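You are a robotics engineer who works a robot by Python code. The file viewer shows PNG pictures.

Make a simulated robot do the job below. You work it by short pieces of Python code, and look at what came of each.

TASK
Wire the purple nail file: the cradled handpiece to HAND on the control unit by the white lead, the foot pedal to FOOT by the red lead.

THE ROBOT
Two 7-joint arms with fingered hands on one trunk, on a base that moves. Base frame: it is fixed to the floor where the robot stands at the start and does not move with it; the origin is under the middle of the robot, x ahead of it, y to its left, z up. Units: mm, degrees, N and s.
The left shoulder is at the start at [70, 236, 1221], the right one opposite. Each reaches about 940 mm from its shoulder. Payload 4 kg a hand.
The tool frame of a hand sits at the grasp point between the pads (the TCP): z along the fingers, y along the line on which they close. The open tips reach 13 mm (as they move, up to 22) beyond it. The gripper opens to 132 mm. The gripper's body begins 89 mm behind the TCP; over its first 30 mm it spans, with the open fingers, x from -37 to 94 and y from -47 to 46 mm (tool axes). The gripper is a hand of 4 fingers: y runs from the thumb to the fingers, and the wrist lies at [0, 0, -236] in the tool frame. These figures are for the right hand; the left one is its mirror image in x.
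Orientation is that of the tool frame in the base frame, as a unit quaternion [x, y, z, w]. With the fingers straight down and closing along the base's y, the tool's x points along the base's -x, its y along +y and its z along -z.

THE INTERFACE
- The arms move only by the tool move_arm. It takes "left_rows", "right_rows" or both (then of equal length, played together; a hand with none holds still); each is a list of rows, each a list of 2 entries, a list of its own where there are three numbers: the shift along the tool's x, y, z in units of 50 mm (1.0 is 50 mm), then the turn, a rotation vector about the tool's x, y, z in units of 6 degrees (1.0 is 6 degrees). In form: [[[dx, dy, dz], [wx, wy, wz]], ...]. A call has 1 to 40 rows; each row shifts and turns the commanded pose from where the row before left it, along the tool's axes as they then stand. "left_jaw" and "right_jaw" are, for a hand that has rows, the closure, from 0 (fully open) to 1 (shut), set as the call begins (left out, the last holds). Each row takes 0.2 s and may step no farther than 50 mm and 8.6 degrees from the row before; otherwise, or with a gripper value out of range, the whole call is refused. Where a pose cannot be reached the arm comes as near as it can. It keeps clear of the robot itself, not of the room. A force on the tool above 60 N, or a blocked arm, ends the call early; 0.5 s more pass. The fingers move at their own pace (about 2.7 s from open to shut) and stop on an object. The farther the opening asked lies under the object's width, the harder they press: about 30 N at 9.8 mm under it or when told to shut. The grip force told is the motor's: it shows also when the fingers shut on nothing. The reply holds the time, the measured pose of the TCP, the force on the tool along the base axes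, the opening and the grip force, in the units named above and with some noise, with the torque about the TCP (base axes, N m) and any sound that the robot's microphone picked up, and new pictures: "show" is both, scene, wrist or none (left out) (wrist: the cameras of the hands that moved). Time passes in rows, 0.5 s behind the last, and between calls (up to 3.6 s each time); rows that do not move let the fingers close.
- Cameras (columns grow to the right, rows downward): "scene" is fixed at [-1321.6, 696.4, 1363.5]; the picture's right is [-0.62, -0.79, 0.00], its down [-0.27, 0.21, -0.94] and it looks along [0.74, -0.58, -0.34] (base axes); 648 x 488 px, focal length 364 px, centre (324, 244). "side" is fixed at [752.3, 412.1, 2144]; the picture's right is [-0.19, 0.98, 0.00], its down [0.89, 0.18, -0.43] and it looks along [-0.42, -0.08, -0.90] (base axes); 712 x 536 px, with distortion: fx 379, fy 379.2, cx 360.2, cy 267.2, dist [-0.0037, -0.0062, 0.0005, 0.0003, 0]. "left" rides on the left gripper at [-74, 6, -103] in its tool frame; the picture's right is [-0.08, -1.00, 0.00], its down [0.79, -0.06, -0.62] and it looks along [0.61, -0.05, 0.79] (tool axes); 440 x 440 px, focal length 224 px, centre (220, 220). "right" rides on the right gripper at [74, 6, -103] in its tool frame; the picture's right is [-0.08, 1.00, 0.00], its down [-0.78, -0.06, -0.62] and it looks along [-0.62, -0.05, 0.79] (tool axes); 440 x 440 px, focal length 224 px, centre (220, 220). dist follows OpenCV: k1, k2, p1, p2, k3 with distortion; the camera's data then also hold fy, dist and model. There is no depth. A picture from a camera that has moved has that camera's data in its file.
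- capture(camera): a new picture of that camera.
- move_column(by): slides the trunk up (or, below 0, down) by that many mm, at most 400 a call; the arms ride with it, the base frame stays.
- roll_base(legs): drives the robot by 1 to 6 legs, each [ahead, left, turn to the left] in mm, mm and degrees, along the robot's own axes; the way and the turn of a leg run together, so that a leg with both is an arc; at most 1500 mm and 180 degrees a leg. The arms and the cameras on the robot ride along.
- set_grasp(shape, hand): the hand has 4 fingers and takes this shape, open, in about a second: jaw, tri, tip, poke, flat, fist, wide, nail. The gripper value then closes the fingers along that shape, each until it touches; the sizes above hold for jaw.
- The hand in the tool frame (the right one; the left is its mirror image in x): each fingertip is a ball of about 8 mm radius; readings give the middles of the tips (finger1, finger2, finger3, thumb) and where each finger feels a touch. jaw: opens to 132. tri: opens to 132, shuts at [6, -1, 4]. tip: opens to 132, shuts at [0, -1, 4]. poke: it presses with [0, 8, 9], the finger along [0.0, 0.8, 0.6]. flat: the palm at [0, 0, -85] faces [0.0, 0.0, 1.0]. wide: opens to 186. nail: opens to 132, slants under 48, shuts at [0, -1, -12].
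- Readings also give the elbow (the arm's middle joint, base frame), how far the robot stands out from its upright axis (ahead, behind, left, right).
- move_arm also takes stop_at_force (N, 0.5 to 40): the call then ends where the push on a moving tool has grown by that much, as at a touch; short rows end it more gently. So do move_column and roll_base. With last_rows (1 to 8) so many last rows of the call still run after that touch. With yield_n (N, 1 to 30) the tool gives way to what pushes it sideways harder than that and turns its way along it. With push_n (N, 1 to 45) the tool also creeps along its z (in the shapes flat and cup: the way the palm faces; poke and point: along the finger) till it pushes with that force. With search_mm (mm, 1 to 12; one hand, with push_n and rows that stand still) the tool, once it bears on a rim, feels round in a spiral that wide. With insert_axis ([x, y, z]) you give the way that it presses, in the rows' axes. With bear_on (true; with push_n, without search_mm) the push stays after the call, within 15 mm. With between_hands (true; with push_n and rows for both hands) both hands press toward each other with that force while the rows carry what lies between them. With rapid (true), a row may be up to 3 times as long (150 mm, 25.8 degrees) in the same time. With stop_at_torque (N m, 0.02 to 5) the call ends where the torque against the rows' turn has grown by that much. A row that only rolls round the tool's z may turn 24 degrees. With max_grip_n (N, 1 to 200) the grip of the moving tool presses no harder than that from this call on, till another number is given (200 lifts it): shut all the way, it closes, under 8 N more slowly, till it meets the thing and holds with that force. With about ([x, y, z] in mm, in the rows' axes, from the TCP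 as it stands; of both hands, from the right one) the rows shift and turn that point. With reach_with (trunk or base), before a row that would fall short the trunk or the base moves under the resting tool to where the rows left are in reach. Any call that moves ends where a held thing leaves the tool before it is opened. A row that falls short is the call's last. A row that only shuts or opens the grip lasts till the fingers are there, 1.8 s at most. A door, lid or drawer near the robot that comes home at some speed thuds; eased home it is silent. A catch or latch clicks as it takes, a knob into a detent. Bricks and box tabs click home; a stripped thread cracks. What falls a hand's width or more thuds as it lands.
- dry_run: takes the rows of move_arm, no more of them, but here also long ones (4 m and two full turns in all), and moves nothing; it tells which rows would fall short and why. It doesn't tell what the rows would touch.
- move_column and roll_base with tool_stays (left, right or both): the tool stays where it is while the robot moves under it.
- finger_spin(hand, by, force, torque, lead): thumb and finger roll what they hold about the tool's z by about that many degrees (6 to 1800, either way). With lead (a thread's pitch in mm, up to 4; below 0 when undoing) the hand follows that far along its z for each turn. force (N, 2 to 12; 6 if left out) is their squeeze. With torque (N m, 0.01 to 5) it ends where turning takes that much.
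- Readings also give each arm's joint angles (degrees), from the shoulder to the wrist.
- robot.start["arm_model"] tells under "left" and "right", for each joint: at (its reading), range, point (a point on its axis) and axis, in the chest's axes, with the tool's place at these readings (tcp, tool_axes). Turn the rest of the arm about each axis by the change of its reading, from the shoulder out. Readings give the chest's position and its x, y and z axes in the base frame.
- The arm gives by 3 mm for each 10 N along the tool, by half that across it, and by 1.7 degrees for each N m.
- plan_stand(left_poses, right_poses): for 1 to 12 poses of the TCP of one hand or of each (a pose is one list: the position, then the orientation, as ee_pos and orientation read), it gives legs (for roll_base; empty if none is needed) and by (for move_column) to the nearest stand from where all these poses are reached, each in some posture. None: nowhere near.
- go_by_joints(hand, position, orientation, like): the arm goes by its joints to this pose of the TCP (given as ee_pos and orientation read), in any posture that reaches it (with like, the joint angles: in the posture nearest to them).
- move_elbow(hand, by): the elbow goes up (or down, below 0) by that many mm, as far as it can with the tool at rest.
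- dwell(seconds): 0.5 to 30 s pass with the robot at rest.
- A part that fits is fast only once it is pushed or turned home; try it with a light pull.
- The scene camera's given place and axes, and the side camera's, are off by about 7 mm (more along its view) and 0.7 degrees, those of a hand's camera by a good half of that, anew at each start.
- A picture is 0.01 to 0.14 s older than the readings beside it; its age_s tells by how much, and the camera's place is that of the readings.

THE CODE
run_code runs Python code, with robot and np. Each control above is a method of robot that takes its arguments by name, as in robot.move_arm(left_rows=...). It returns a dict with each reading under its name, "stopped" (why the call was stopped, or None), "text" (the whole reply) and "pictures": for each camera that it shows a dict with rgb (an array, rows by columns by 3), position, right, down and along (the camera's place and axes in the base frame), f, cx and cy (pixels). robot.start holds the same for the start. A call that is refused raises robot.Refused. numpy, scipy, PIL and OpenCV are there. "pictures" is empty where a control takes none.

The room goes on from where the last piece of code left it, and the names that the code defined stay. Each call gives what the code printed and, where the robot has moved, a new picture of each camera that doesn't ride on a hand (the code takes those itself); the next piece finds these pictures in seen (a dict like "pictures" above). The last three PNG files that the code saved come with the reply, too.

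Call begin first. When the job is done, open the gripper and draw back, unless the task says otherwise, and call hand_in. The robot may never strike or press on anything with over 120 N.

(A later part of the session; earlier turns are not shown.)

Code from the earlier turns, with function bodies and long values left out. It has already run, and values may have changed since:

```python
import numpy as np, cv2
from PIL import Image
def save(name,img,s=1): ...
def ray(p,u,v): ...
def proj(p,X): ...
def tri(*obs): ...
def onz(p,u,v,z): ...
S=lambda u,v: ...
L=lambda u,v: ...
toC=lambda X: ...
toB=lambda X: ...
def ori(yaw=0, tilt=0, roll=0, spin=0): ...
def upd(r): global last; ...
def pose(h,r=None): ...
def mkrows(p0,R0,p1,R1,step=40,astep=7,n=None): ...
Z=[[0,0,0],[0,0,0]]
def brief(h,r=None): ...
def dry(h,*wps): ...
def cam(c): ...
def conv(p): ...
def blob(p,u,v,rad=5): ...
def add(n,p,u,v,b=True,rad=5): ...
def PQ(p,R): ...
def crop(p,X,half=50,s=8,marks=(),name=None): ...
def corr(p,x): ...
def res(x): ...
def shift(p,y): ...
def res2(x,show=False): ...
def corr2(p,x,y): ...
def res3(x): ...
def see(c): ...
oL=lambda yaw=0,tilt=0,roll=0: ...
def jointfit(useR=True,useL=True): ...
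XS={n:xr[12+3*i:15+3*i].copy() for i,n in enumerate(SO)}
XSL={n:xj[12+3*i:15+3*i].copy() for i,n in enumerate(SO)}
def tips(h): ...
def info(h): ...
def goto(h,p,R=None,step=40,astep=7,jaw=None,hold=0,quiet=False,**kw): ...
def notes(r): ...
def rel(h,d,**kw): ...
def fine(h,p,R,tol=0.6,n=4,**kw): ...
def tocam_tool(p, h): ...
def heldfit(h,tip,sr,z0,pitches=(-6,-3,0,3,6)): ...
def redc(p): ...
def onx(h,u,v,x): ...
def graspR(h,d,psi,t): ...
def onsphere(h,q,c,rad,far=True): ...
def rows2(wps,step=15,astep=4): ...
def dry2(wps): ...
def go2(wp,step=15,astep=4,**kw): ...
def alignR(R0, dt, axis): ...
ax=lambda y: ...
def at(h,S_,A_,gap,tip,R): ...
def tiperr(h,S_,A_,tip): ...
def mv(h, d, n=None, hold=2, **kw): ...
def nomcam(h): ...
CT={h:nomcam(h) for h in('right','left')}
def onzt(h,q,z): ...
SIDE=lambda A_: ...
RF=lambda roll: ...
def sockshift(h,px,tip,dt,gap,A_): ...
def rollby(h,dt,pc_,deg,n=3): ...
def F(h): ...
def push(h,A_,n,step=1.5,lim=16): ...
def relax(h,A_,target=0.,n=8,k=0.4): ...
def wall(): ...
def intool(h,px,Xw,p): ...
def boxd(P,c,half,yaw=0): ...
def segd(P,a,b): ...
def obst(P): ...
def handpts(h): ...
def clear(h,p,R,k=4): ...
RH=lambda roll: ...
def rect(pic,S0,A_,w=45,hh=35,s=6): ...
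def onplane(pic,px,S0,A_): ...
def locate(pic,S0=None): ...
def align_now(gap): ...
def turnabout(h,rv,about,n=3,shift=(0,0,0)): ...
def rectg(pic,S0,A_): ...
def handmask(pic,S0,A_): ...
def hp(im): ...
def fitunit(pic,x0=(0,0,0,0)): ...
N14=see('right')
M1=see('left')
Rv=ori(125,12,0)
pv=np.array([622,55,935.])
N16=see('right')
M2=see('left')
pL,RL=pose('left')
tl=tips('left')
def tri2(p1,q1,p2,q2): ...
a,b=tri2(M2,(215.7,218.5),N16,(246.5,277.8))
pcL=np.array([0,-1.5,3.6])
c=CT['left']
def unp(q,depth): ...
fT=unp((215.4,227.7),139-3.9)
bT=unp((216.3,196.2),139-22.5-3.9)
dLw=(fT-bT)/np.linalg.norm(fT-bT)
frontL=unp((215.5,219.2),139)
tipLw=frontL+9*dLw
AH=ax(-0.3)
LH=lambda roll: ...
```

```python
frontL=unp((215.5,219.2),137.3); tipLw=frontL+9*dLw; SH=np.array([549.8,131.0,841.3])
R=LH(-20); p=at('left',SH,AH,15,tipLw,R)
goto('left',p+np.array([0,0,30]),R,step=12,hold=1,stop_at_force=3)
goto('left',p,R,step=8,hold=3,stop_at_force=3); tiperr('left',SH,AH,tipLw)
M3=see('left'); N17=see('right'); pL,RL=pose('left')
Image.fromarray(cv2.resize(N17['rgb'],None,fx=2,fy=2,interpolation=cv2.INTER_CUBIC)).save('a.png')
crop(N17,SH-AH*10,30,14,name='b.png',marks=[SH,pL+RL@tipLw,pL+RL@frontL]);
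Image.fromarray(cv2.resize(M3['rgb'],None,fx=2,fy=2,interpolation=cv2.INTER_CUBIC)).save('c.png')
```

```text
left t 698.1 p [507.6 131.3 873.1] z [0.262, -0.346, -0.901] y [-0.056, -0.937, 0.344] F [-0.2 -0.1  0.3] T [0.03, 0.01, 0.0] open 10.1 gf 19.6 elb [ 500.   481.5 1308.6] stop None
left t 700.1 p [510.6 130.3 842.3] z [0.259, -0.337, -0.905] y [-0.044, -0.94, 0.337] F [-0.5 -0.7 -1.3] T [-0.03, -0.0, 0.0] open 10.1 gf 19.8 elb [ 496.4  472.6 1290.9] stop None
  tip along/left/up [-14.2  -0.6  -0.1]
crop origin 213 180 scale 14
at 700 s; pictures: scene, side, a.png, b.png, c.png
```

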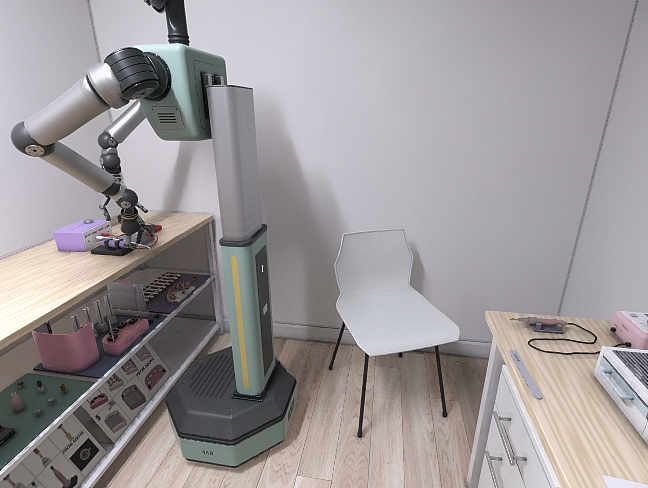

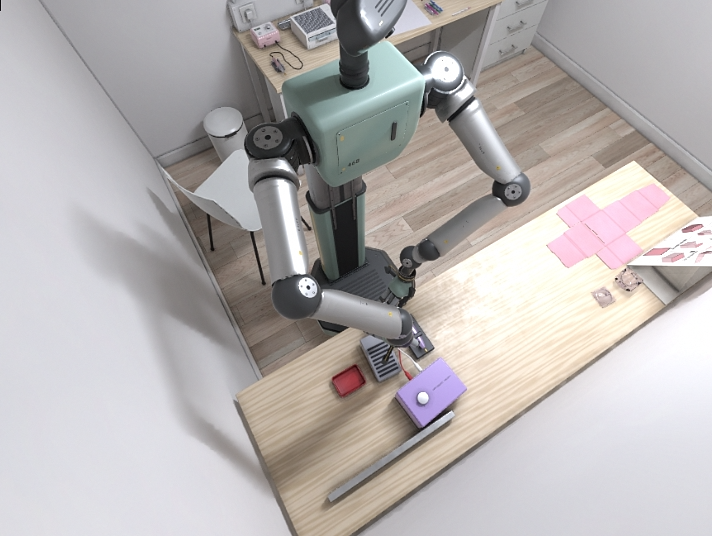

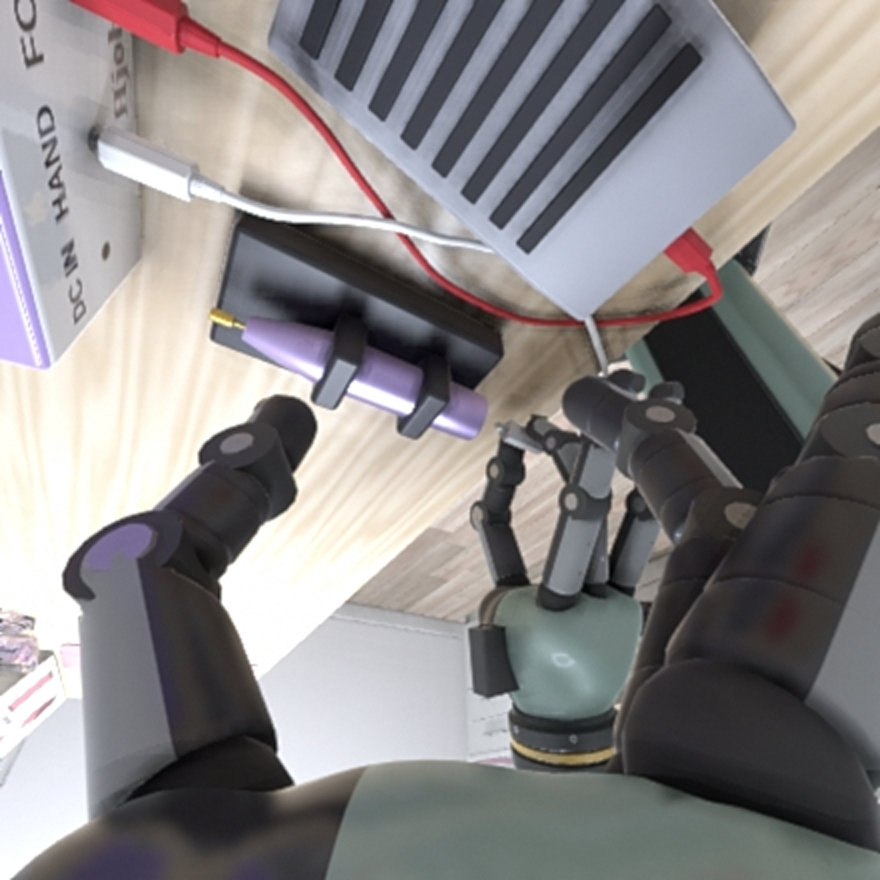

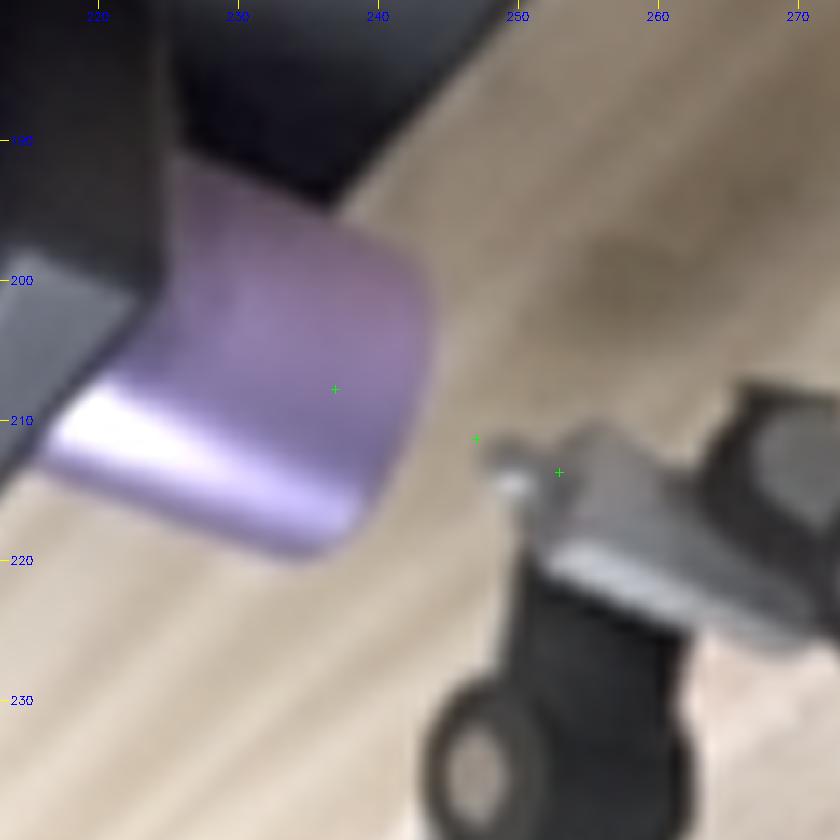

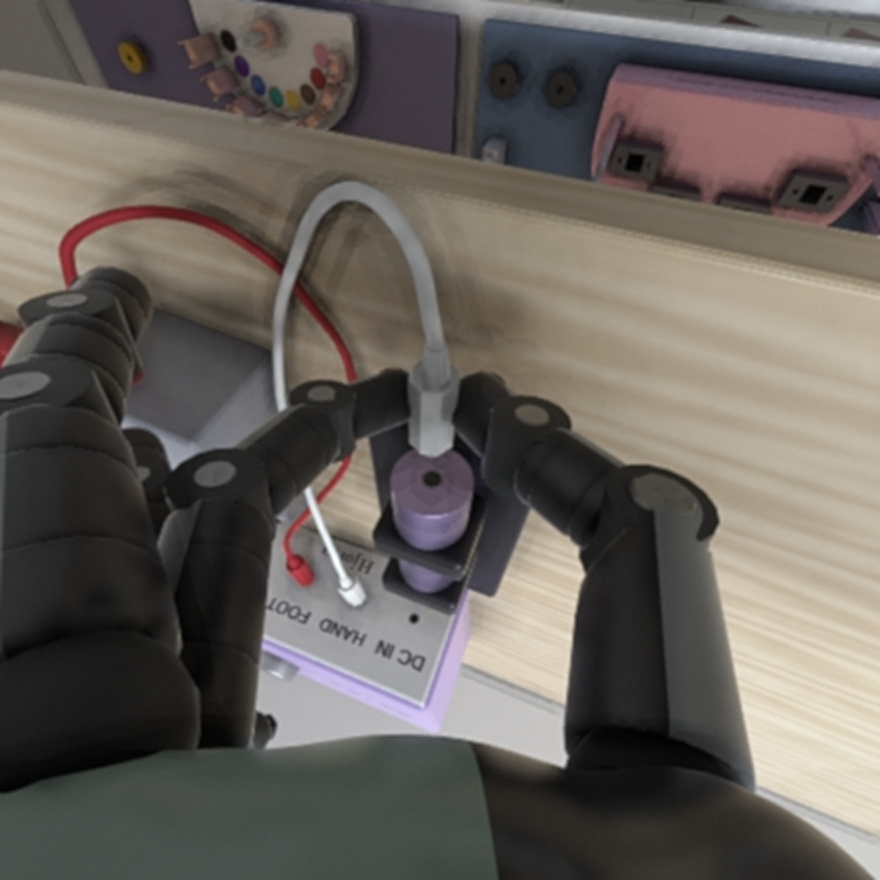

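```python
crop(M3,(216,232),22,18,name='a.png')
qs=blob(M3,(215.8,239.5)) if False else None
g3=cv2.cvtColor(M3['rgb'],cv2.COLOR_RGB2GRAY).astype(float); sub=g3[233:247,209:223]; w=np.clip((np.median(sub)+sub.min())/2+8-sub,0,None); yy,xx=np.mgrid[233:247,209:223]; qs=((w*xx).sum()/w.sum(),(w*yy).sum()/w.sum()); print(qs)
s1,s2=tri2(M3,qs,N17,(237,208.3)); f1,f2=tri2(M3,(215.5,219.2),N17,(253,215.7)); print('socket',s1,s2,'front',f1,f2,'front in tool',RL.T@(f1-pL))
d=(s1+s2)/2-(f1+f2)/2; print('socket - front',d,'plug dir',RL@dLw)
sockshift('left',qs,tipLw,dLw,15,AH);
```

```text
crop origin 194 210 scale 18
(np.float64(215.72610985703537), np.float64(239.06997742663657))
socket [548.6 131.1 840.5] [549.1 132.  840.9] front [524.2 131.  841.4] [525.1 132.6 842.1] front in tool [12.9 -1.6  4.1]
socket - front [24.2 -0.3 -1. ] plug dir [ 1. -0. -0.]
  axis pixel [214.9 239.7] shift left/up 0.3 -0.7
at 700 s; pictures: a.png
```

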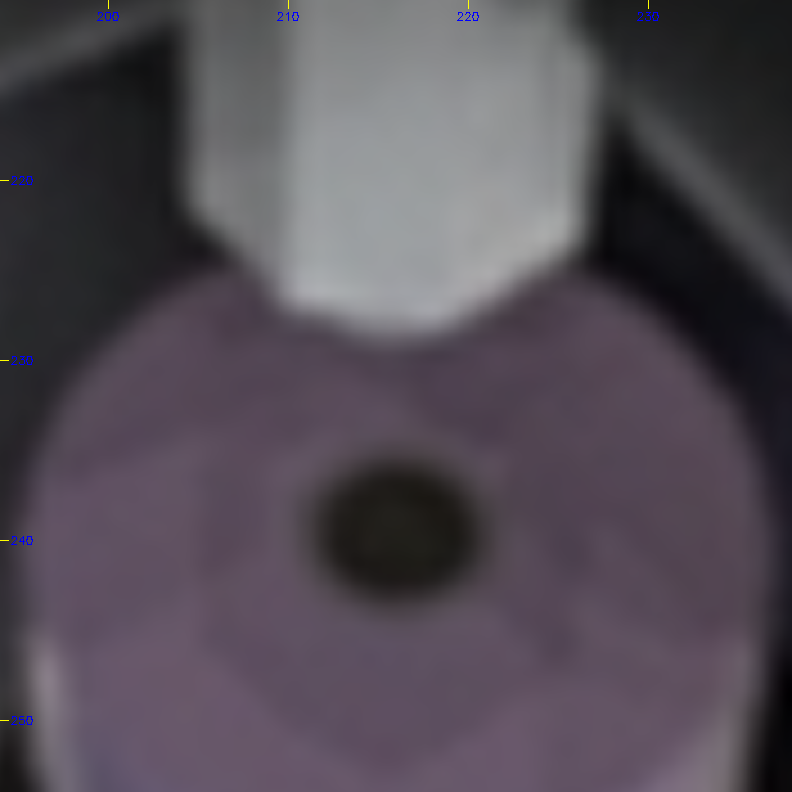

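```python
marks=[np.array([u,131,841.5]) for u in (590,610,630,650,670,690)]
crop(N14,(315,192),60,7,name='a.png',marks=marks); crop(N17,(160,180),60,7,name='b.png',marks=marks);
print([proj(N14,m) for m in marks]); print([proj(N17,m) for m in marks])
```

```text
crop origin 255 132 scale 7
crop origin 100 120 scale 7
[array([372.1, 192.2]), array([352.1, 192.1]), array([332. , 192.1]), array([312., 192.]), array([291.9, 192. ]), array([271.8, 191.9])]
[array([207., 196.]), array([190.6, 189.5]), array([173.1, 182.6]), array([154.4, 175.2]), array([134.3, 167.2]), array([112.8, 158.7])]
at 700 s; pictures: a.png, b.png
```

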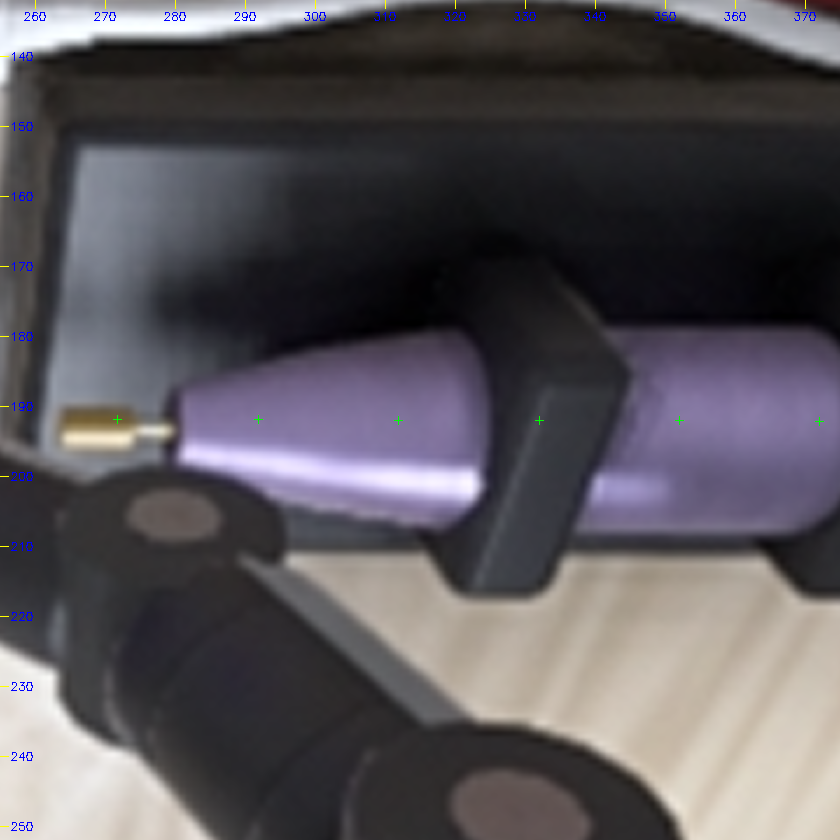

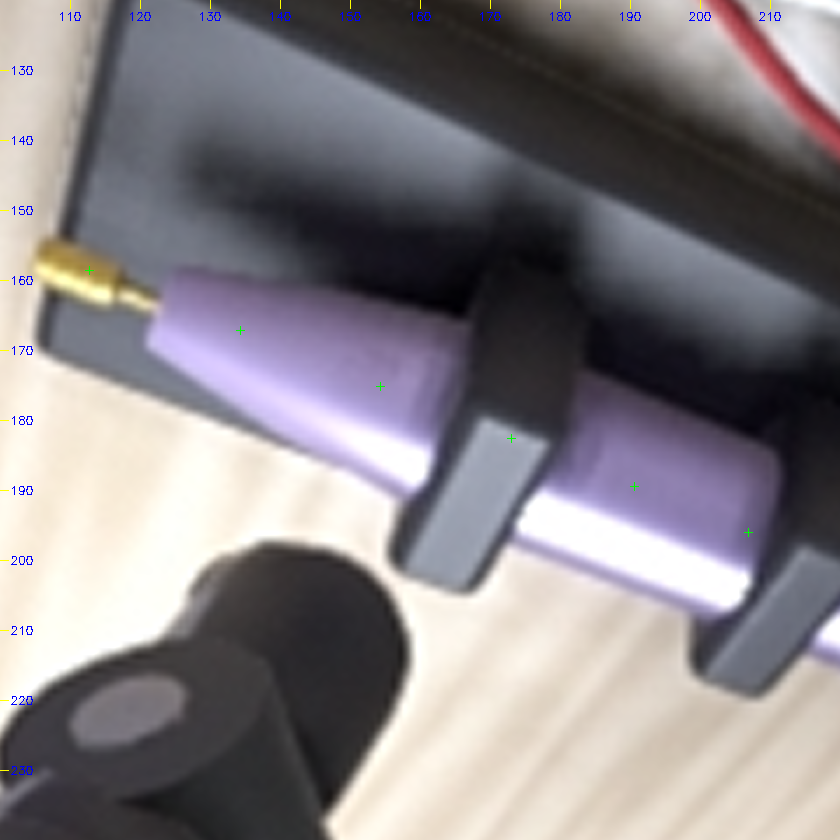

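```python
Rb=ori(0,-8,0); pb=np.array([656,131.7,842.])-Rb@np.array([0,-1.5,4.])
W=[(np.array([715,80,950.]),ori(110,8,0)),(np.array([715,110,950.]),ori(0,0,0)),(pb+np.array([3,0,50]),Rb)]
dry('right',*W,(pb,Rb))
for p_,R_ in W:
    r=goto('right',p_,R_,step=25,jaw=0.68,hold=1)
    if r['stopped']: break
wall(); brief('left')
N18=see('right'); Image.fromarray(cv2.resize(N18['rgb'],None,fx=2,fy=2,interpolation=cv2.INTER_CUBIC)).save('a.png'); print(tips('right'))
M4=see('left'); Image.fromarray(cv2.resize(M4['rgb'],None,fx=2,fy=2,interpolation=cv2.INTER_CUBIC)).save('b.png')
```

```text
every row is in reach
right fingertips at the last pose, as now bent (base frame): [[311.0, 602.0, 862.0], [366.0, 573.0, 842.0], [345.0, 632.0, 855.0], [427.0, 507.0, 843.0]]
right t 701.7 p [713.1  79.4 952. ] z [-0.048, 0.129, -0.991] y [-0.94, -0.342, 0.001] F [1.1 0.5 0.3] T [0.04, -0.01, 0.03] open 41.7 gf 0.1 elb [ 535.6 -116.  1415.6] stop None
right t 705.9 p [717.2 110.4 949.1] z [0.001, 0.002, -1.0] y [-0.003, 1.0, 0.002] F [-0.4  0.4 -0.1] T [0.01, 0.01, 0.01] open 42.8 gf 0.2 elb [ 525.9  -82.4 1355.5] stop None
right t 707.1 p [658.9 132.7 894.6] z [-0.135, -0.006, -0.991] y [-0.005, 1.0, -0.005] F [0.  0.8 0.1] T [0.01, -0.01, 0.03] open 42.8 gf 0.0 elb [ 514.3  -48.8 1322. ] stop None
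  right extent v -126
left t 707.1 p [510.6 130.9 842.5] z [0.262, -0.34, -0.903] y [-0.044, -0.939, 0.34] F [-0.3  0.4  0.4] T [-0.04, -0.02, -0.03] open 10.1 gf 19.8 elb [ 496.4  472.6 1290.9] stop None
[[637.7 234.8 908.9]
 [658.2 160.3 889. ]
 [683.  236.1 902.5]
 [658.9 100.9 892.3]]
at 707 s; pictures: scene, side, a.png, b.png
```

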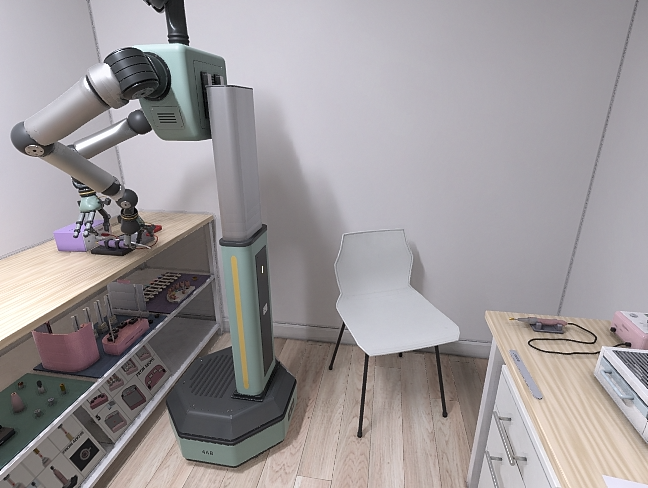

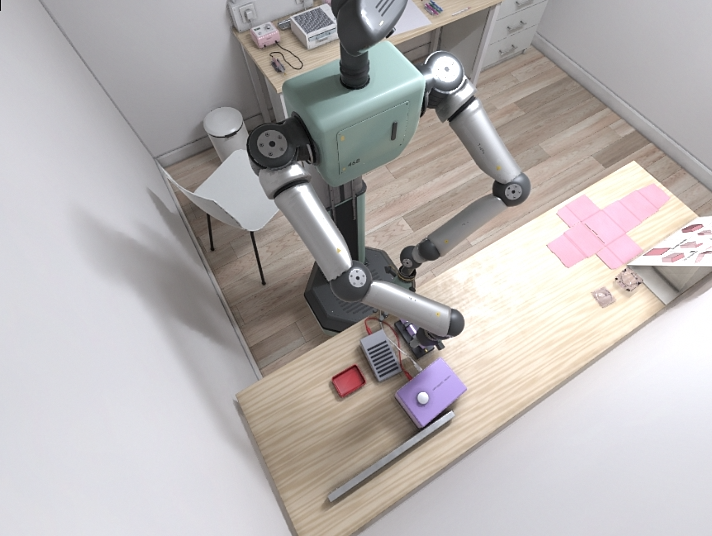

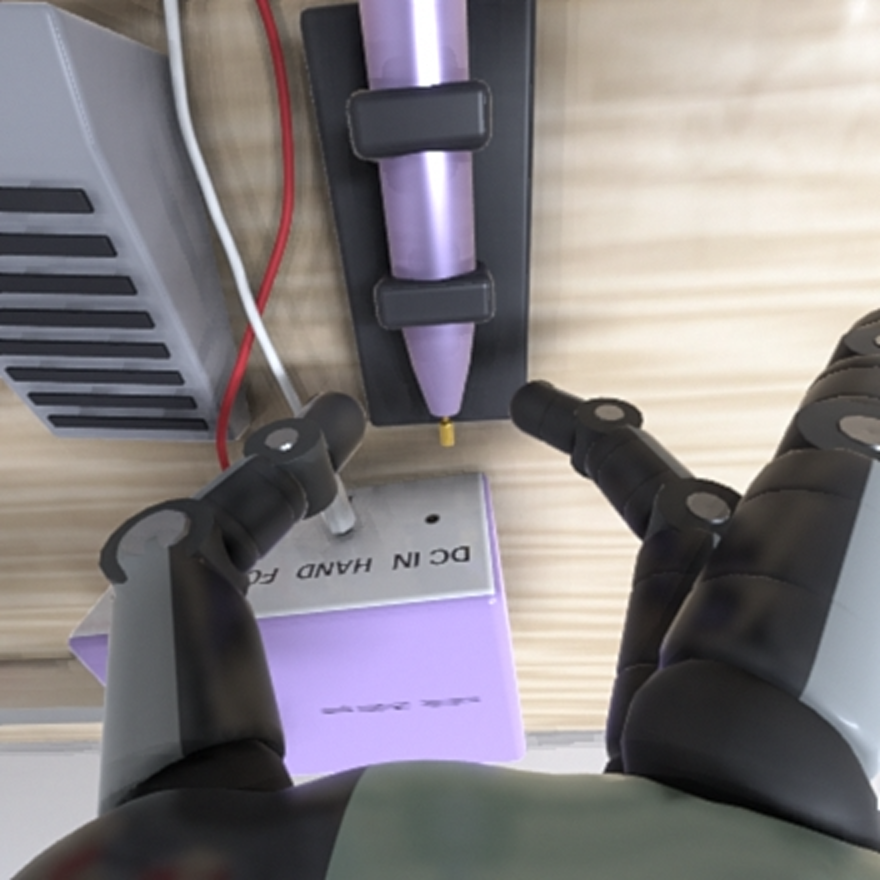

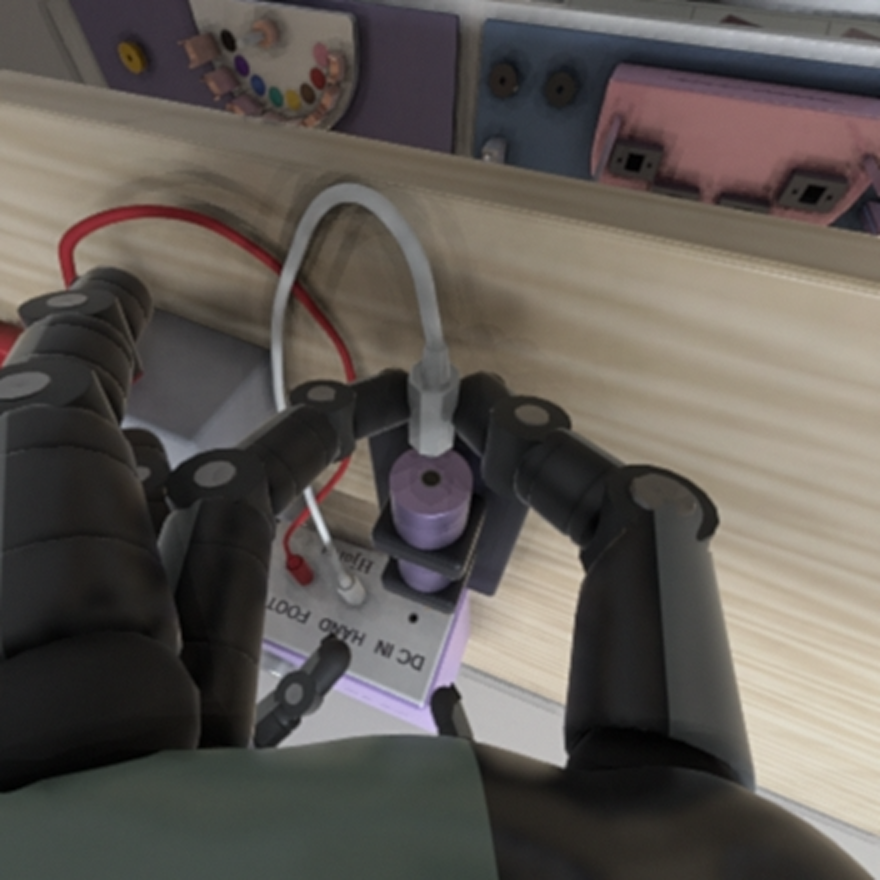

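```python
print('bit',onz(N18,223.4,216,841.5),'cone',onz(N18,220,172,841.5),'body',onz(N18,214,110,841.5),onz(N18,207.5,20,841.5))
p,R=pose('right'); r=mv('right',np.array([-2,0.5,pb[2]-p[2]]),n=10,hold=3,stop_at_force=3); brief('right'); print(r.get('right_touch'),tips('right'))
N19=see('right'); Image.fromarray(cv2.resize(N19['rgb'],None,fx=2,fy=2,interpolation=cv2.INTER_CUBIC)).save('a.png')
p,R=pose('right'); crop(N19,(218,205),60,7,name='b.png',marks=[p+R@np.array([0,-1.5,4])]+list(tips('right')[[1,3]]));
```

```text
bit [693.3 130.4 841.5] cone [654.7 130.6 841.5] body [612.1 130.  841.5] [566.5 130.6 841.5]
right t 709.8 p [659.  133.3 847.5] z [-0.134, -0.004, -0.991] y [-0.005, 1.0, -0.003] F [-0.3 -0.2  0.4] T [0.03, -0.01, -0.01] open 42.8 gf 0.1 elb [ 498.6  -13.8 1298.1] stop None
None [[637.8 235.3 862. ]
 [658.3 160.8 841.9]
 [683.2 236.6 855.6]
 [659.1 101.5 845.1]]
crop origin 158 145 scale 7
at 710 s; pictures: scene, side, a.png, b.png
```

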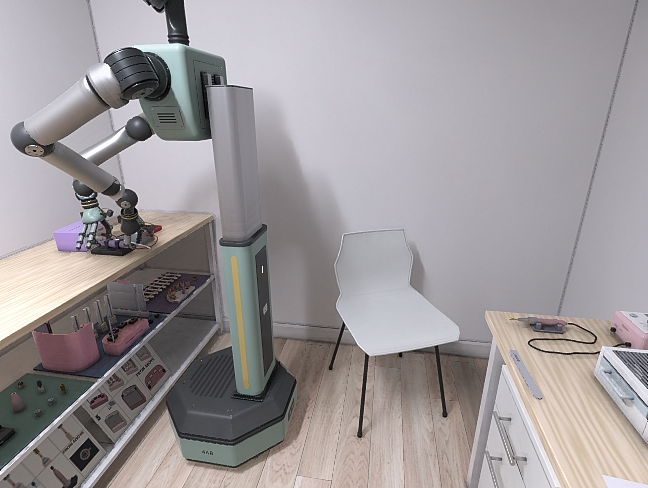

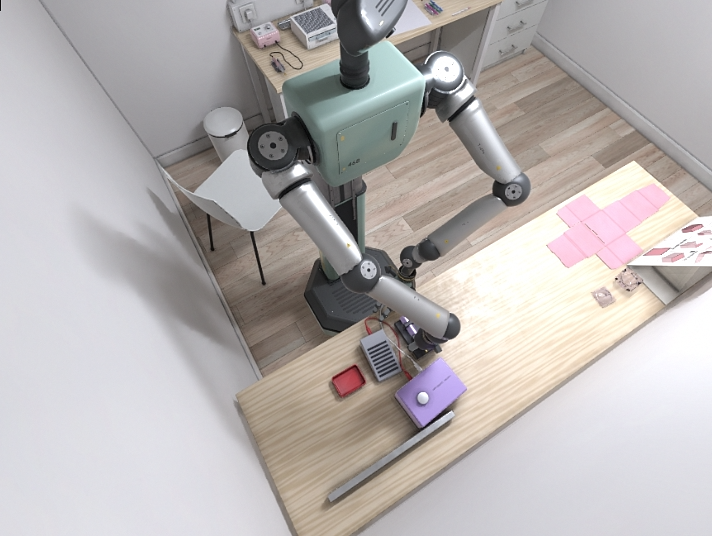

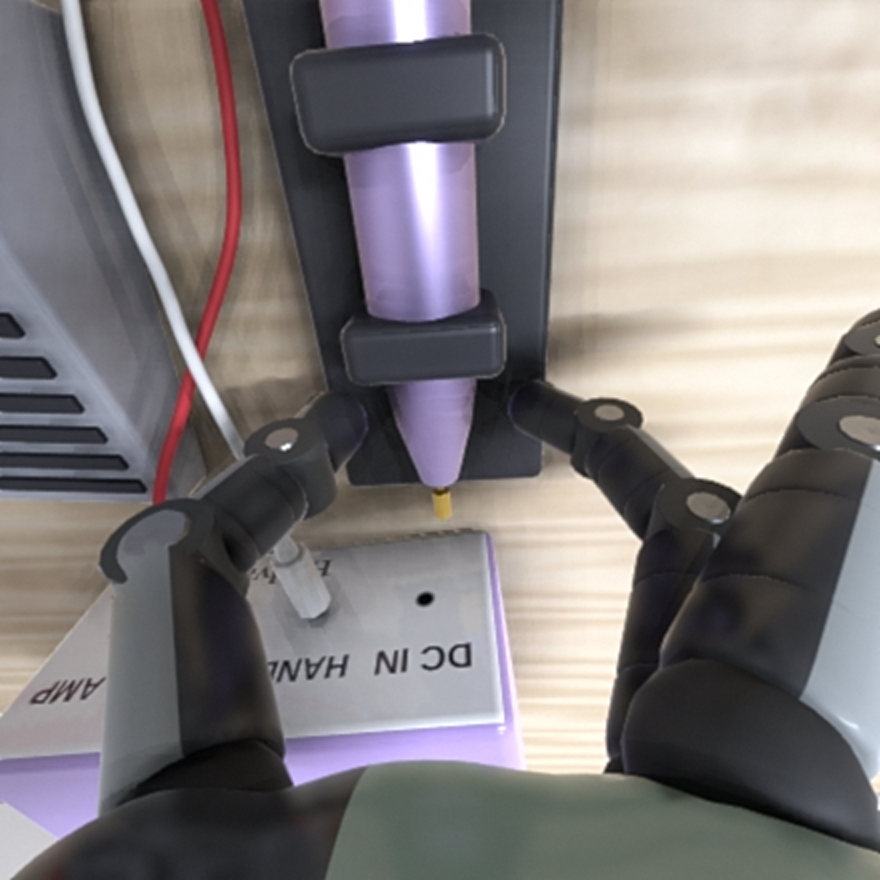

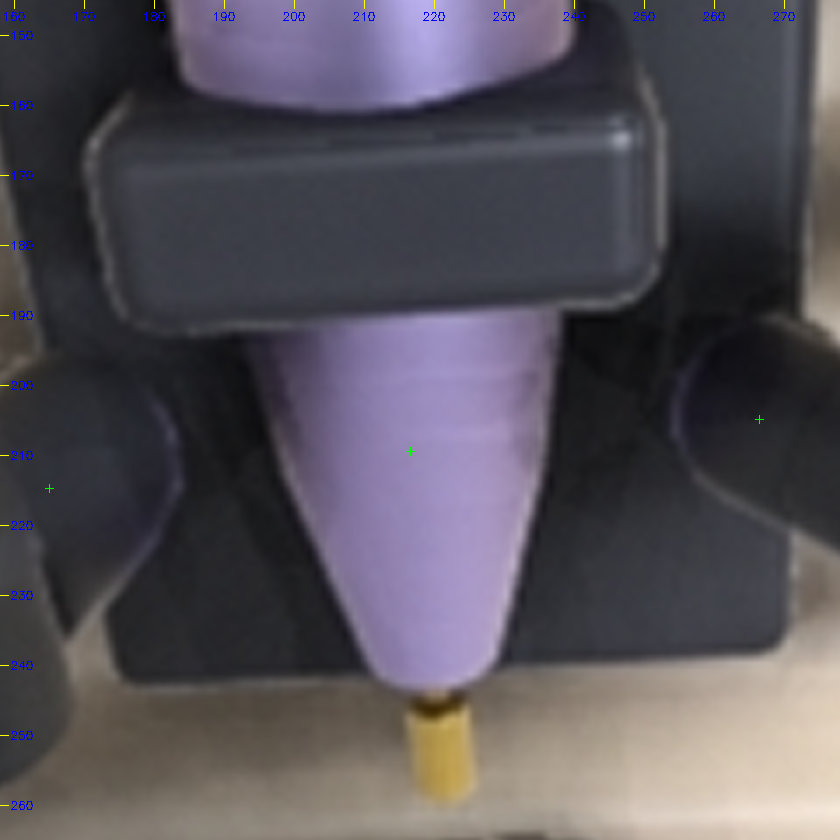

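```python
mv('right',[-3,-1.0,-1.5],n=2,hold=2,stop_at_force=3); brief('right')
r=upd(robot.move_arm(right_rows=[Z]*9,right_jaw=1.0,max_grip_n=7)); notes(r); brief('right'); print(r.get('right_touch'))
r=upd(robot.move_arm(right_rows=[Z]*6,max_grip_n=7)); notes(r); brief('right'); print(r.get('right_touch'))
r=upd(robot.move_arm(right_rows=[Z]*6,max_grip_n=22)); notes(r); brief('right'); print(r.get('right_touch'))
def hpsock(M,c0):
    g3=cv2.cvtColor(M['rgb'],cv2.COLOR_RGB2GRAY).astype(float); x0,y0=int(round(c0[0]))-7,int(round(c0[1]))-6
    sub=g3[y0:y0+13,x0:x0+15]; w=np.clip((np.percentile(sub,70)+sub.min())/2+4-sub,0,None); yy,xx=np.mgrid[y0:y0+13,x0:x0+15]; return np.array([(w*xx).sum()/w.sum(),(w*yy).sum()/w.sum()])
M5=see('left'); print(hpsock(M3,qs),hpsock(M4,qs),hpsock(M5,qs))
Image.fromarray(cv2.resize(M5['rgb'],None,fx=2,fy=2,interpolation=cv2.INTER_CUBIC)).save('b.png')
N20=see('right'); Image.fromarray(cv2.resize(N20['rgb'],None,fx=2,fy=2,interpolation=cv2.INTER_CUBIC)).save('a.png')
```

```text
right t 710.8 p [654.3 133.1 845.5] z [-0.134, -0.004, -0.991] y [-0.004, 1.0, -0.003] F [-0.2  0.4  0.4] T [-0.01, 0.02, -0.01] open 42.8 gf 0.1 elb [ 500.3  -22.  1294.2] stop None
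right t 714.3 p [654.5 132.8 845.6] z [-0.134, -0.004, -0.991] y [-0.004, 1.0, -0.003] F [ 0.4 -0.3  1. ] T [0.02, 0.02, 0.01] open 19.3 gf 6.3 elb [ 500.7  -22.1 1298.7] stop None
[None, [1.9, 12.0, 5.8], None, [0.5, -11.3, 5.0]]
right t 715.7 p [654.5 132.6 845.6] z [-0.134, -0.004, -0.991] y [-0.004, 1.0, -0.003] F [ 0.7 -0.5  0.3] T [0.04, -0.02, -0.01] open 19.5 gf 7.0 elb [ 498.5  -20.3 1296.1] stop None
[None, [0.8, 12.4, 6.0], None, [0.1, -11.3, 5.1]]
right t 717.0 p [655.8 132.1 845.9] z [-0.133, -0.002, -0.991] y [-0.002, 1.0, -0.002] F [ 0.5 -0.5  0. ] T [0.05, 0.04, 0.0] open 19.0 gf 22.2 elb [ 498.5  -20.3 1296.1] stop None
[None, [1.5, 12.4, 4.8], None, [1.4, -11.2, 3.5]]
[215.7 239.1] [215.1 238.8] [215.1 238.8]
at 717 s; pictures: scene, side, b.png, a.png
```

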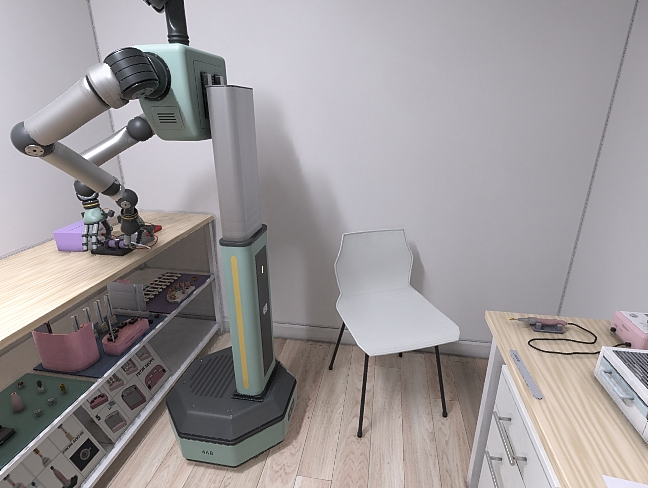

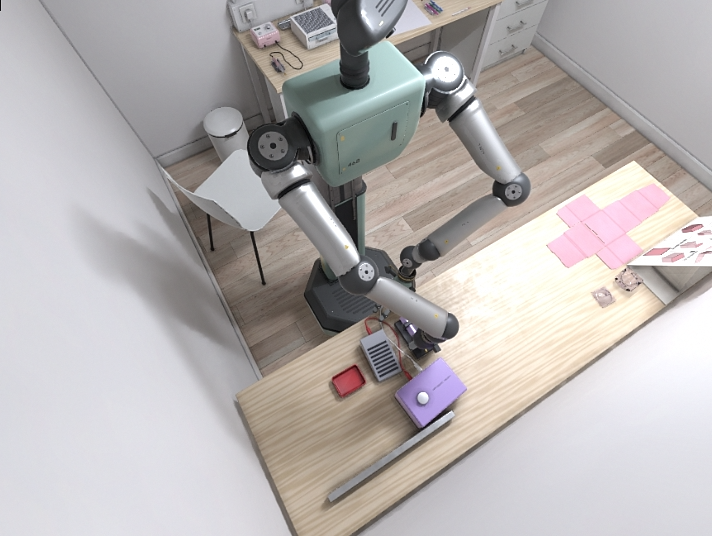

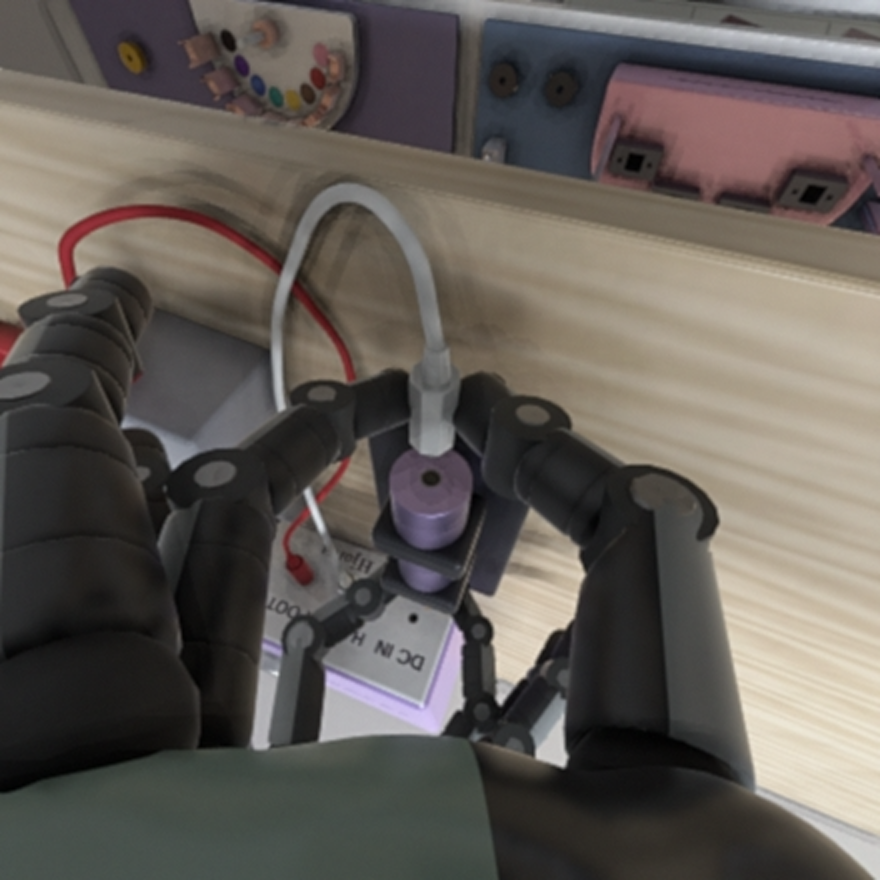

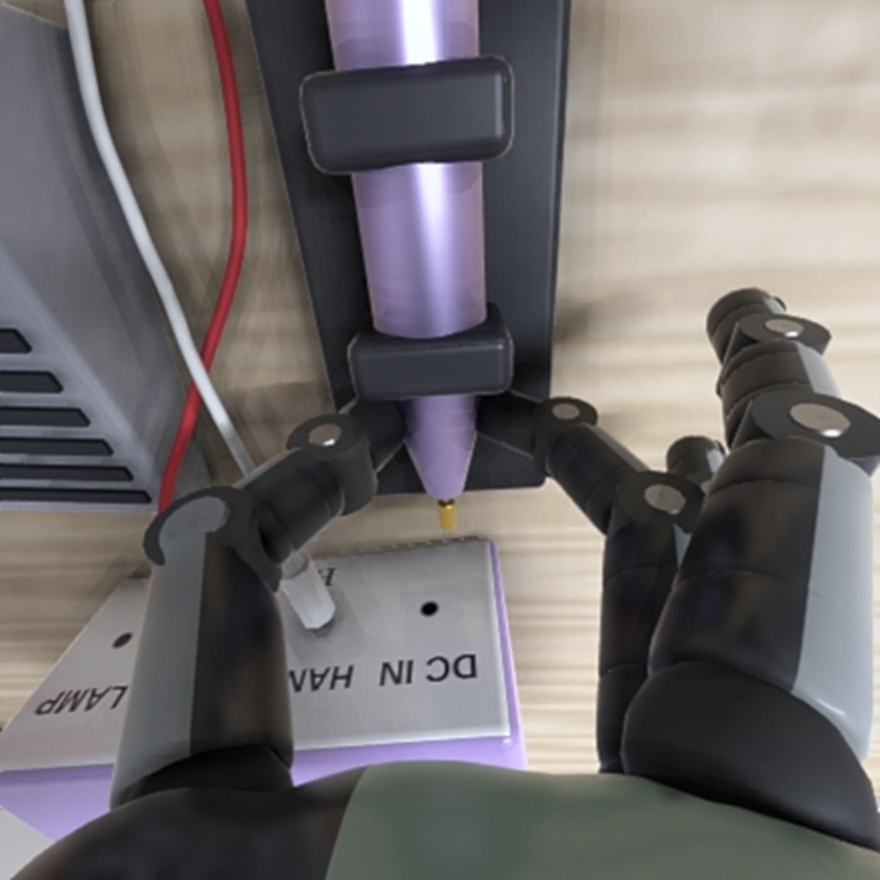

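```python
r=upd(robot.move_arm(left_rows=[Z]*3,max_grip_n=30)); brief('left')
frontL=unp((215.5,219.2),135.3); tipLw=frontL+9*dLw; print(frontL)
mv('left',AH*7+np.array([0,-0.2,-1.0]),n=3,hold=3,stop_at_force=3); brief('left')
M6=see('left'); q=hpsock(M6,(215.3,234)); print(q); sockshift('left',q,tipLw,dLw,8.2,AH)
crop(M6,(216,222),25,16,name='a.png',marks=[q]);
```

```text
left t 717.7 p [510.7 130.7 842.4] z [0.261, -0.337, -0.904] y [-0.044, -0.94, 0.338] F [ 0.2 -0.3 -0.5] T [0.01, 0.02, -0.01] open 9.6 gf 29.8 elb [ 496.4  472.6 1290.9] stop None
[13.9 -1.2  3.5]
left t 719.1 p [517.9 132.  840.7] z [0.261, -0.337, -0.904] y [-0.044, -0.94, 0.338] F [-0.7  0.1  0.2] T [-0.04, 0.02, 0.02] open 9.6 gf 30.0 elb [ 494.5  476.  1291.7] stop None
[214.6 234.2]
  axis pixel [215.1 234.6] shift left/up -0.4 -0.2
crop origin 191 197 scale 16
at 719 s; pictures: scene, side, a.png
```

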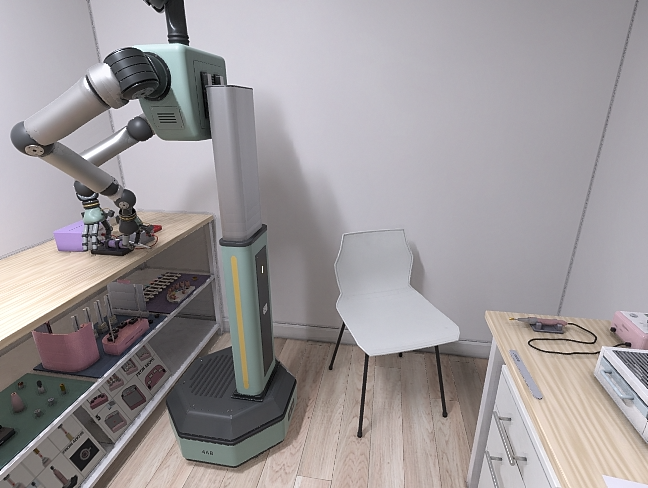

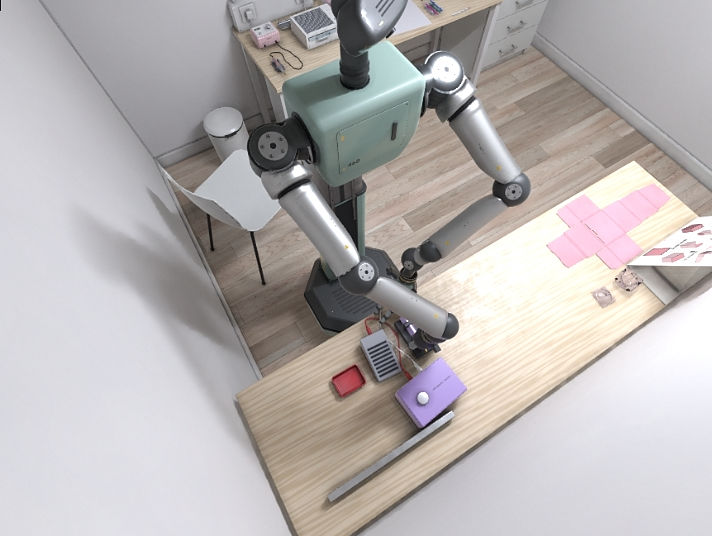

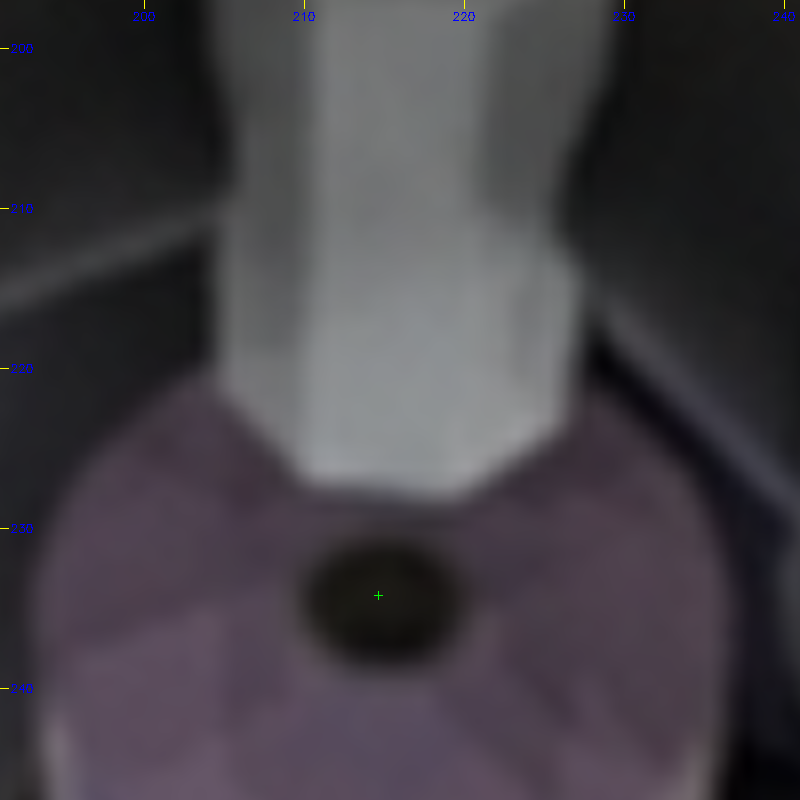

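```python
mv('left',AH*5+np.array([0,-0.3,0]),n=3,hold=2,stop_at_force=3); brief('left')
push('left',AH,8,step=1.3,lim=6)
M7=see('left'); crop(M7,(216,215),35,12,name='a.png');
```

```text
left t 720.3 p [522.2 131.  838.8] z [0.261, -0.337, -0.904] y [-0.044, -0.94, 0.338] F [ 1.  -0.2 -0.3] T [-0.01, -0.04, 0.0] open 9.6 gf 30.1 elb [ 493.8  475.9 1293.4] stop None
0 s 523.6 F along/left/up [ 0.3  0.2 -0.7] gf 30.0 touch [[-0.1, 3.7, 4.6], [-0.7, -8.2, 3.1]] other [ 0.6 -1.7  0.6] None
1 s 525.0 F along/left/up [-0.9  0.2  0.4] gf 30.0 touch [[-0.2, 4.2, 3.3], [-0.4, -7.7, 3.7]] other [ 1.5 -0.6  0. ] None
2 s 525.5 F along/left/up [-3.5 -0.9  1.8] gf 30.7 touch [[-0.1, 5.0, 3.8], [0.1, -8.0, 3.3]] other [ 1.9 -1.  -0.5] None
3 s 526.8 F along/left/up [-3.   1.1  1.9] gf 29.7 touch [[-0.6, 3.6, 3.9], [-0.3, -8.6, 2.6]] other [ 1.7 -0.6  0.5] None
4 s 527.3 F along/left/up [-4.2  0.8  1.8] gf 30.0 touch [[-0.8, 4.0, 3.2], [-0.1, -7.7, 3.0]] other [ 2.3 -1.2 -0.1] None
5 s 526.1 F along/left/up [-5.1 -0.3  0.5] gf 29.8 touch [[0.0, 4.7, 4.9], [0.1, -8.0, 3.0]] other [ 3.2 -1.  -0.6] None
6 s 528.0 F along/left/up [-5.9  1.   1.6] gf 29.9 touch [[0.2, 5.3, 4.4], [0.2, -8.0, 3.6]] other [ 3.2 -0.8 -0.3] None
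crop origin 181 180 scale 12
at 727 s; pictures: scene, side, a.png
```

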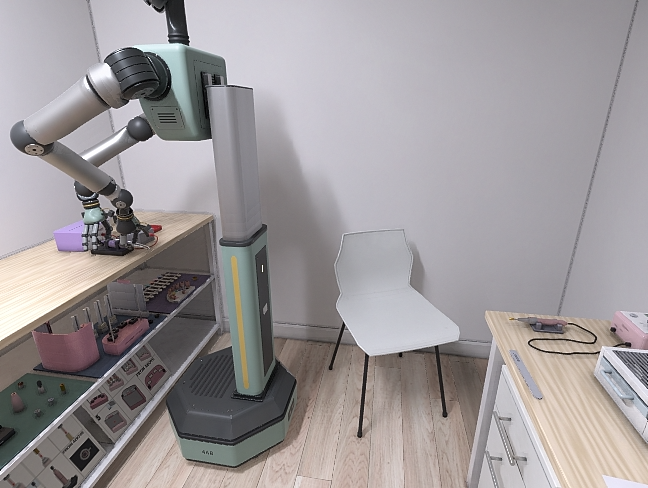

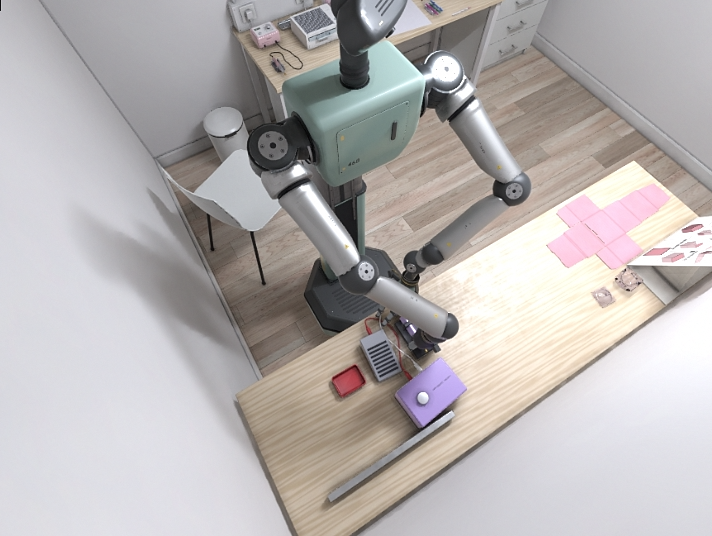

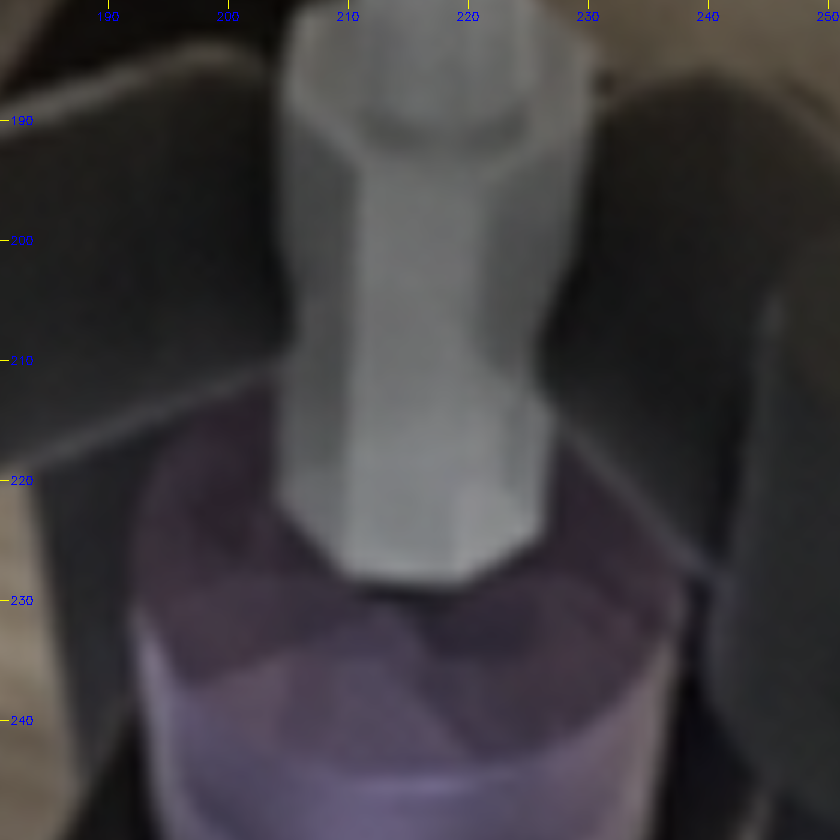

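```python
r=mv('left',[0,0,1.0],n=1,hold=4); brief('left')
push('left',AH,6,step=1.2,lim=12)
M8=see('left'); crop(M8,(216,215),35,12,name='a.png'); brief('right')
```

```text
left t 727.7 p [528.7 131.5 841.5] z [0.257, -0.337, -0.906] y [-0.047, -0.941, 0.336] F [-6.5  0.3 -0.2] T [0.03, 0.04, -0.01] open 9.5 gf 29.9 elb [ 495.6  475.1 1294.4] stop None
0 s 528.2 F along/left/up [-6.5  0.4  0.7] gf 30.3 touch [[-0.4, 4.0, 3.6], [-0.2, -7.9, 3.5]] other [ 2.9 -0.6  0.1] None
1 s 528.2 F along/left/up [-7.9  0.7  0.4] gf 29.5 touch [[-0.1, 3.7, 4.3], [0.2, -8.8, 2.7]] other [ 3.4 -0.6  0.2] None
2 s 528.8 F along/left/up [-8.6  0.5  0.8] gf 30.6 touch [[1.2, 5.5, 4.4], [0.3, -8.5, 3.7]] other [ 3.6 -0.   0.1] None
3 s 531.3 F along/left/up [-9.5  0.1 -0.2] gf 30.0 touch [[0.3, 4.3, 4.0], [-0.3, -8.0, 3.6]] other [ 6.1 -1.   0. ] None
4 s 531.6 F along/left/up [-10.2   0.6  -0.3] gf 30.2 touch [[0.3, 5.5, 4.1], [-0.2, -8.5, 3.1]] other [ 6.5 -0.8  0.4] None
5 s 532.5 F along/left/up [-11.6   0.5  -0.6] gf 29.8 touch [[-0.2, 6.4, 3.5], [0.2, -8.6, 3.1]] other [ 6.7 -0.5 -0.2] None
crop origin 181 180 scale 12
right t 733.1 p [657.1 132.8 845.3] z [-0.128, -0.004, -0.992] y [-0.003, 1.0, -0.004] F [ 6.7 -0.5 -0.2] T [0.05, -0.03, -0.02] open 18.9 gf 22.1 elb [ 500.8  -17.5 1295.6] stop None
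at 733 s; pictures: scene, side, a.png
```

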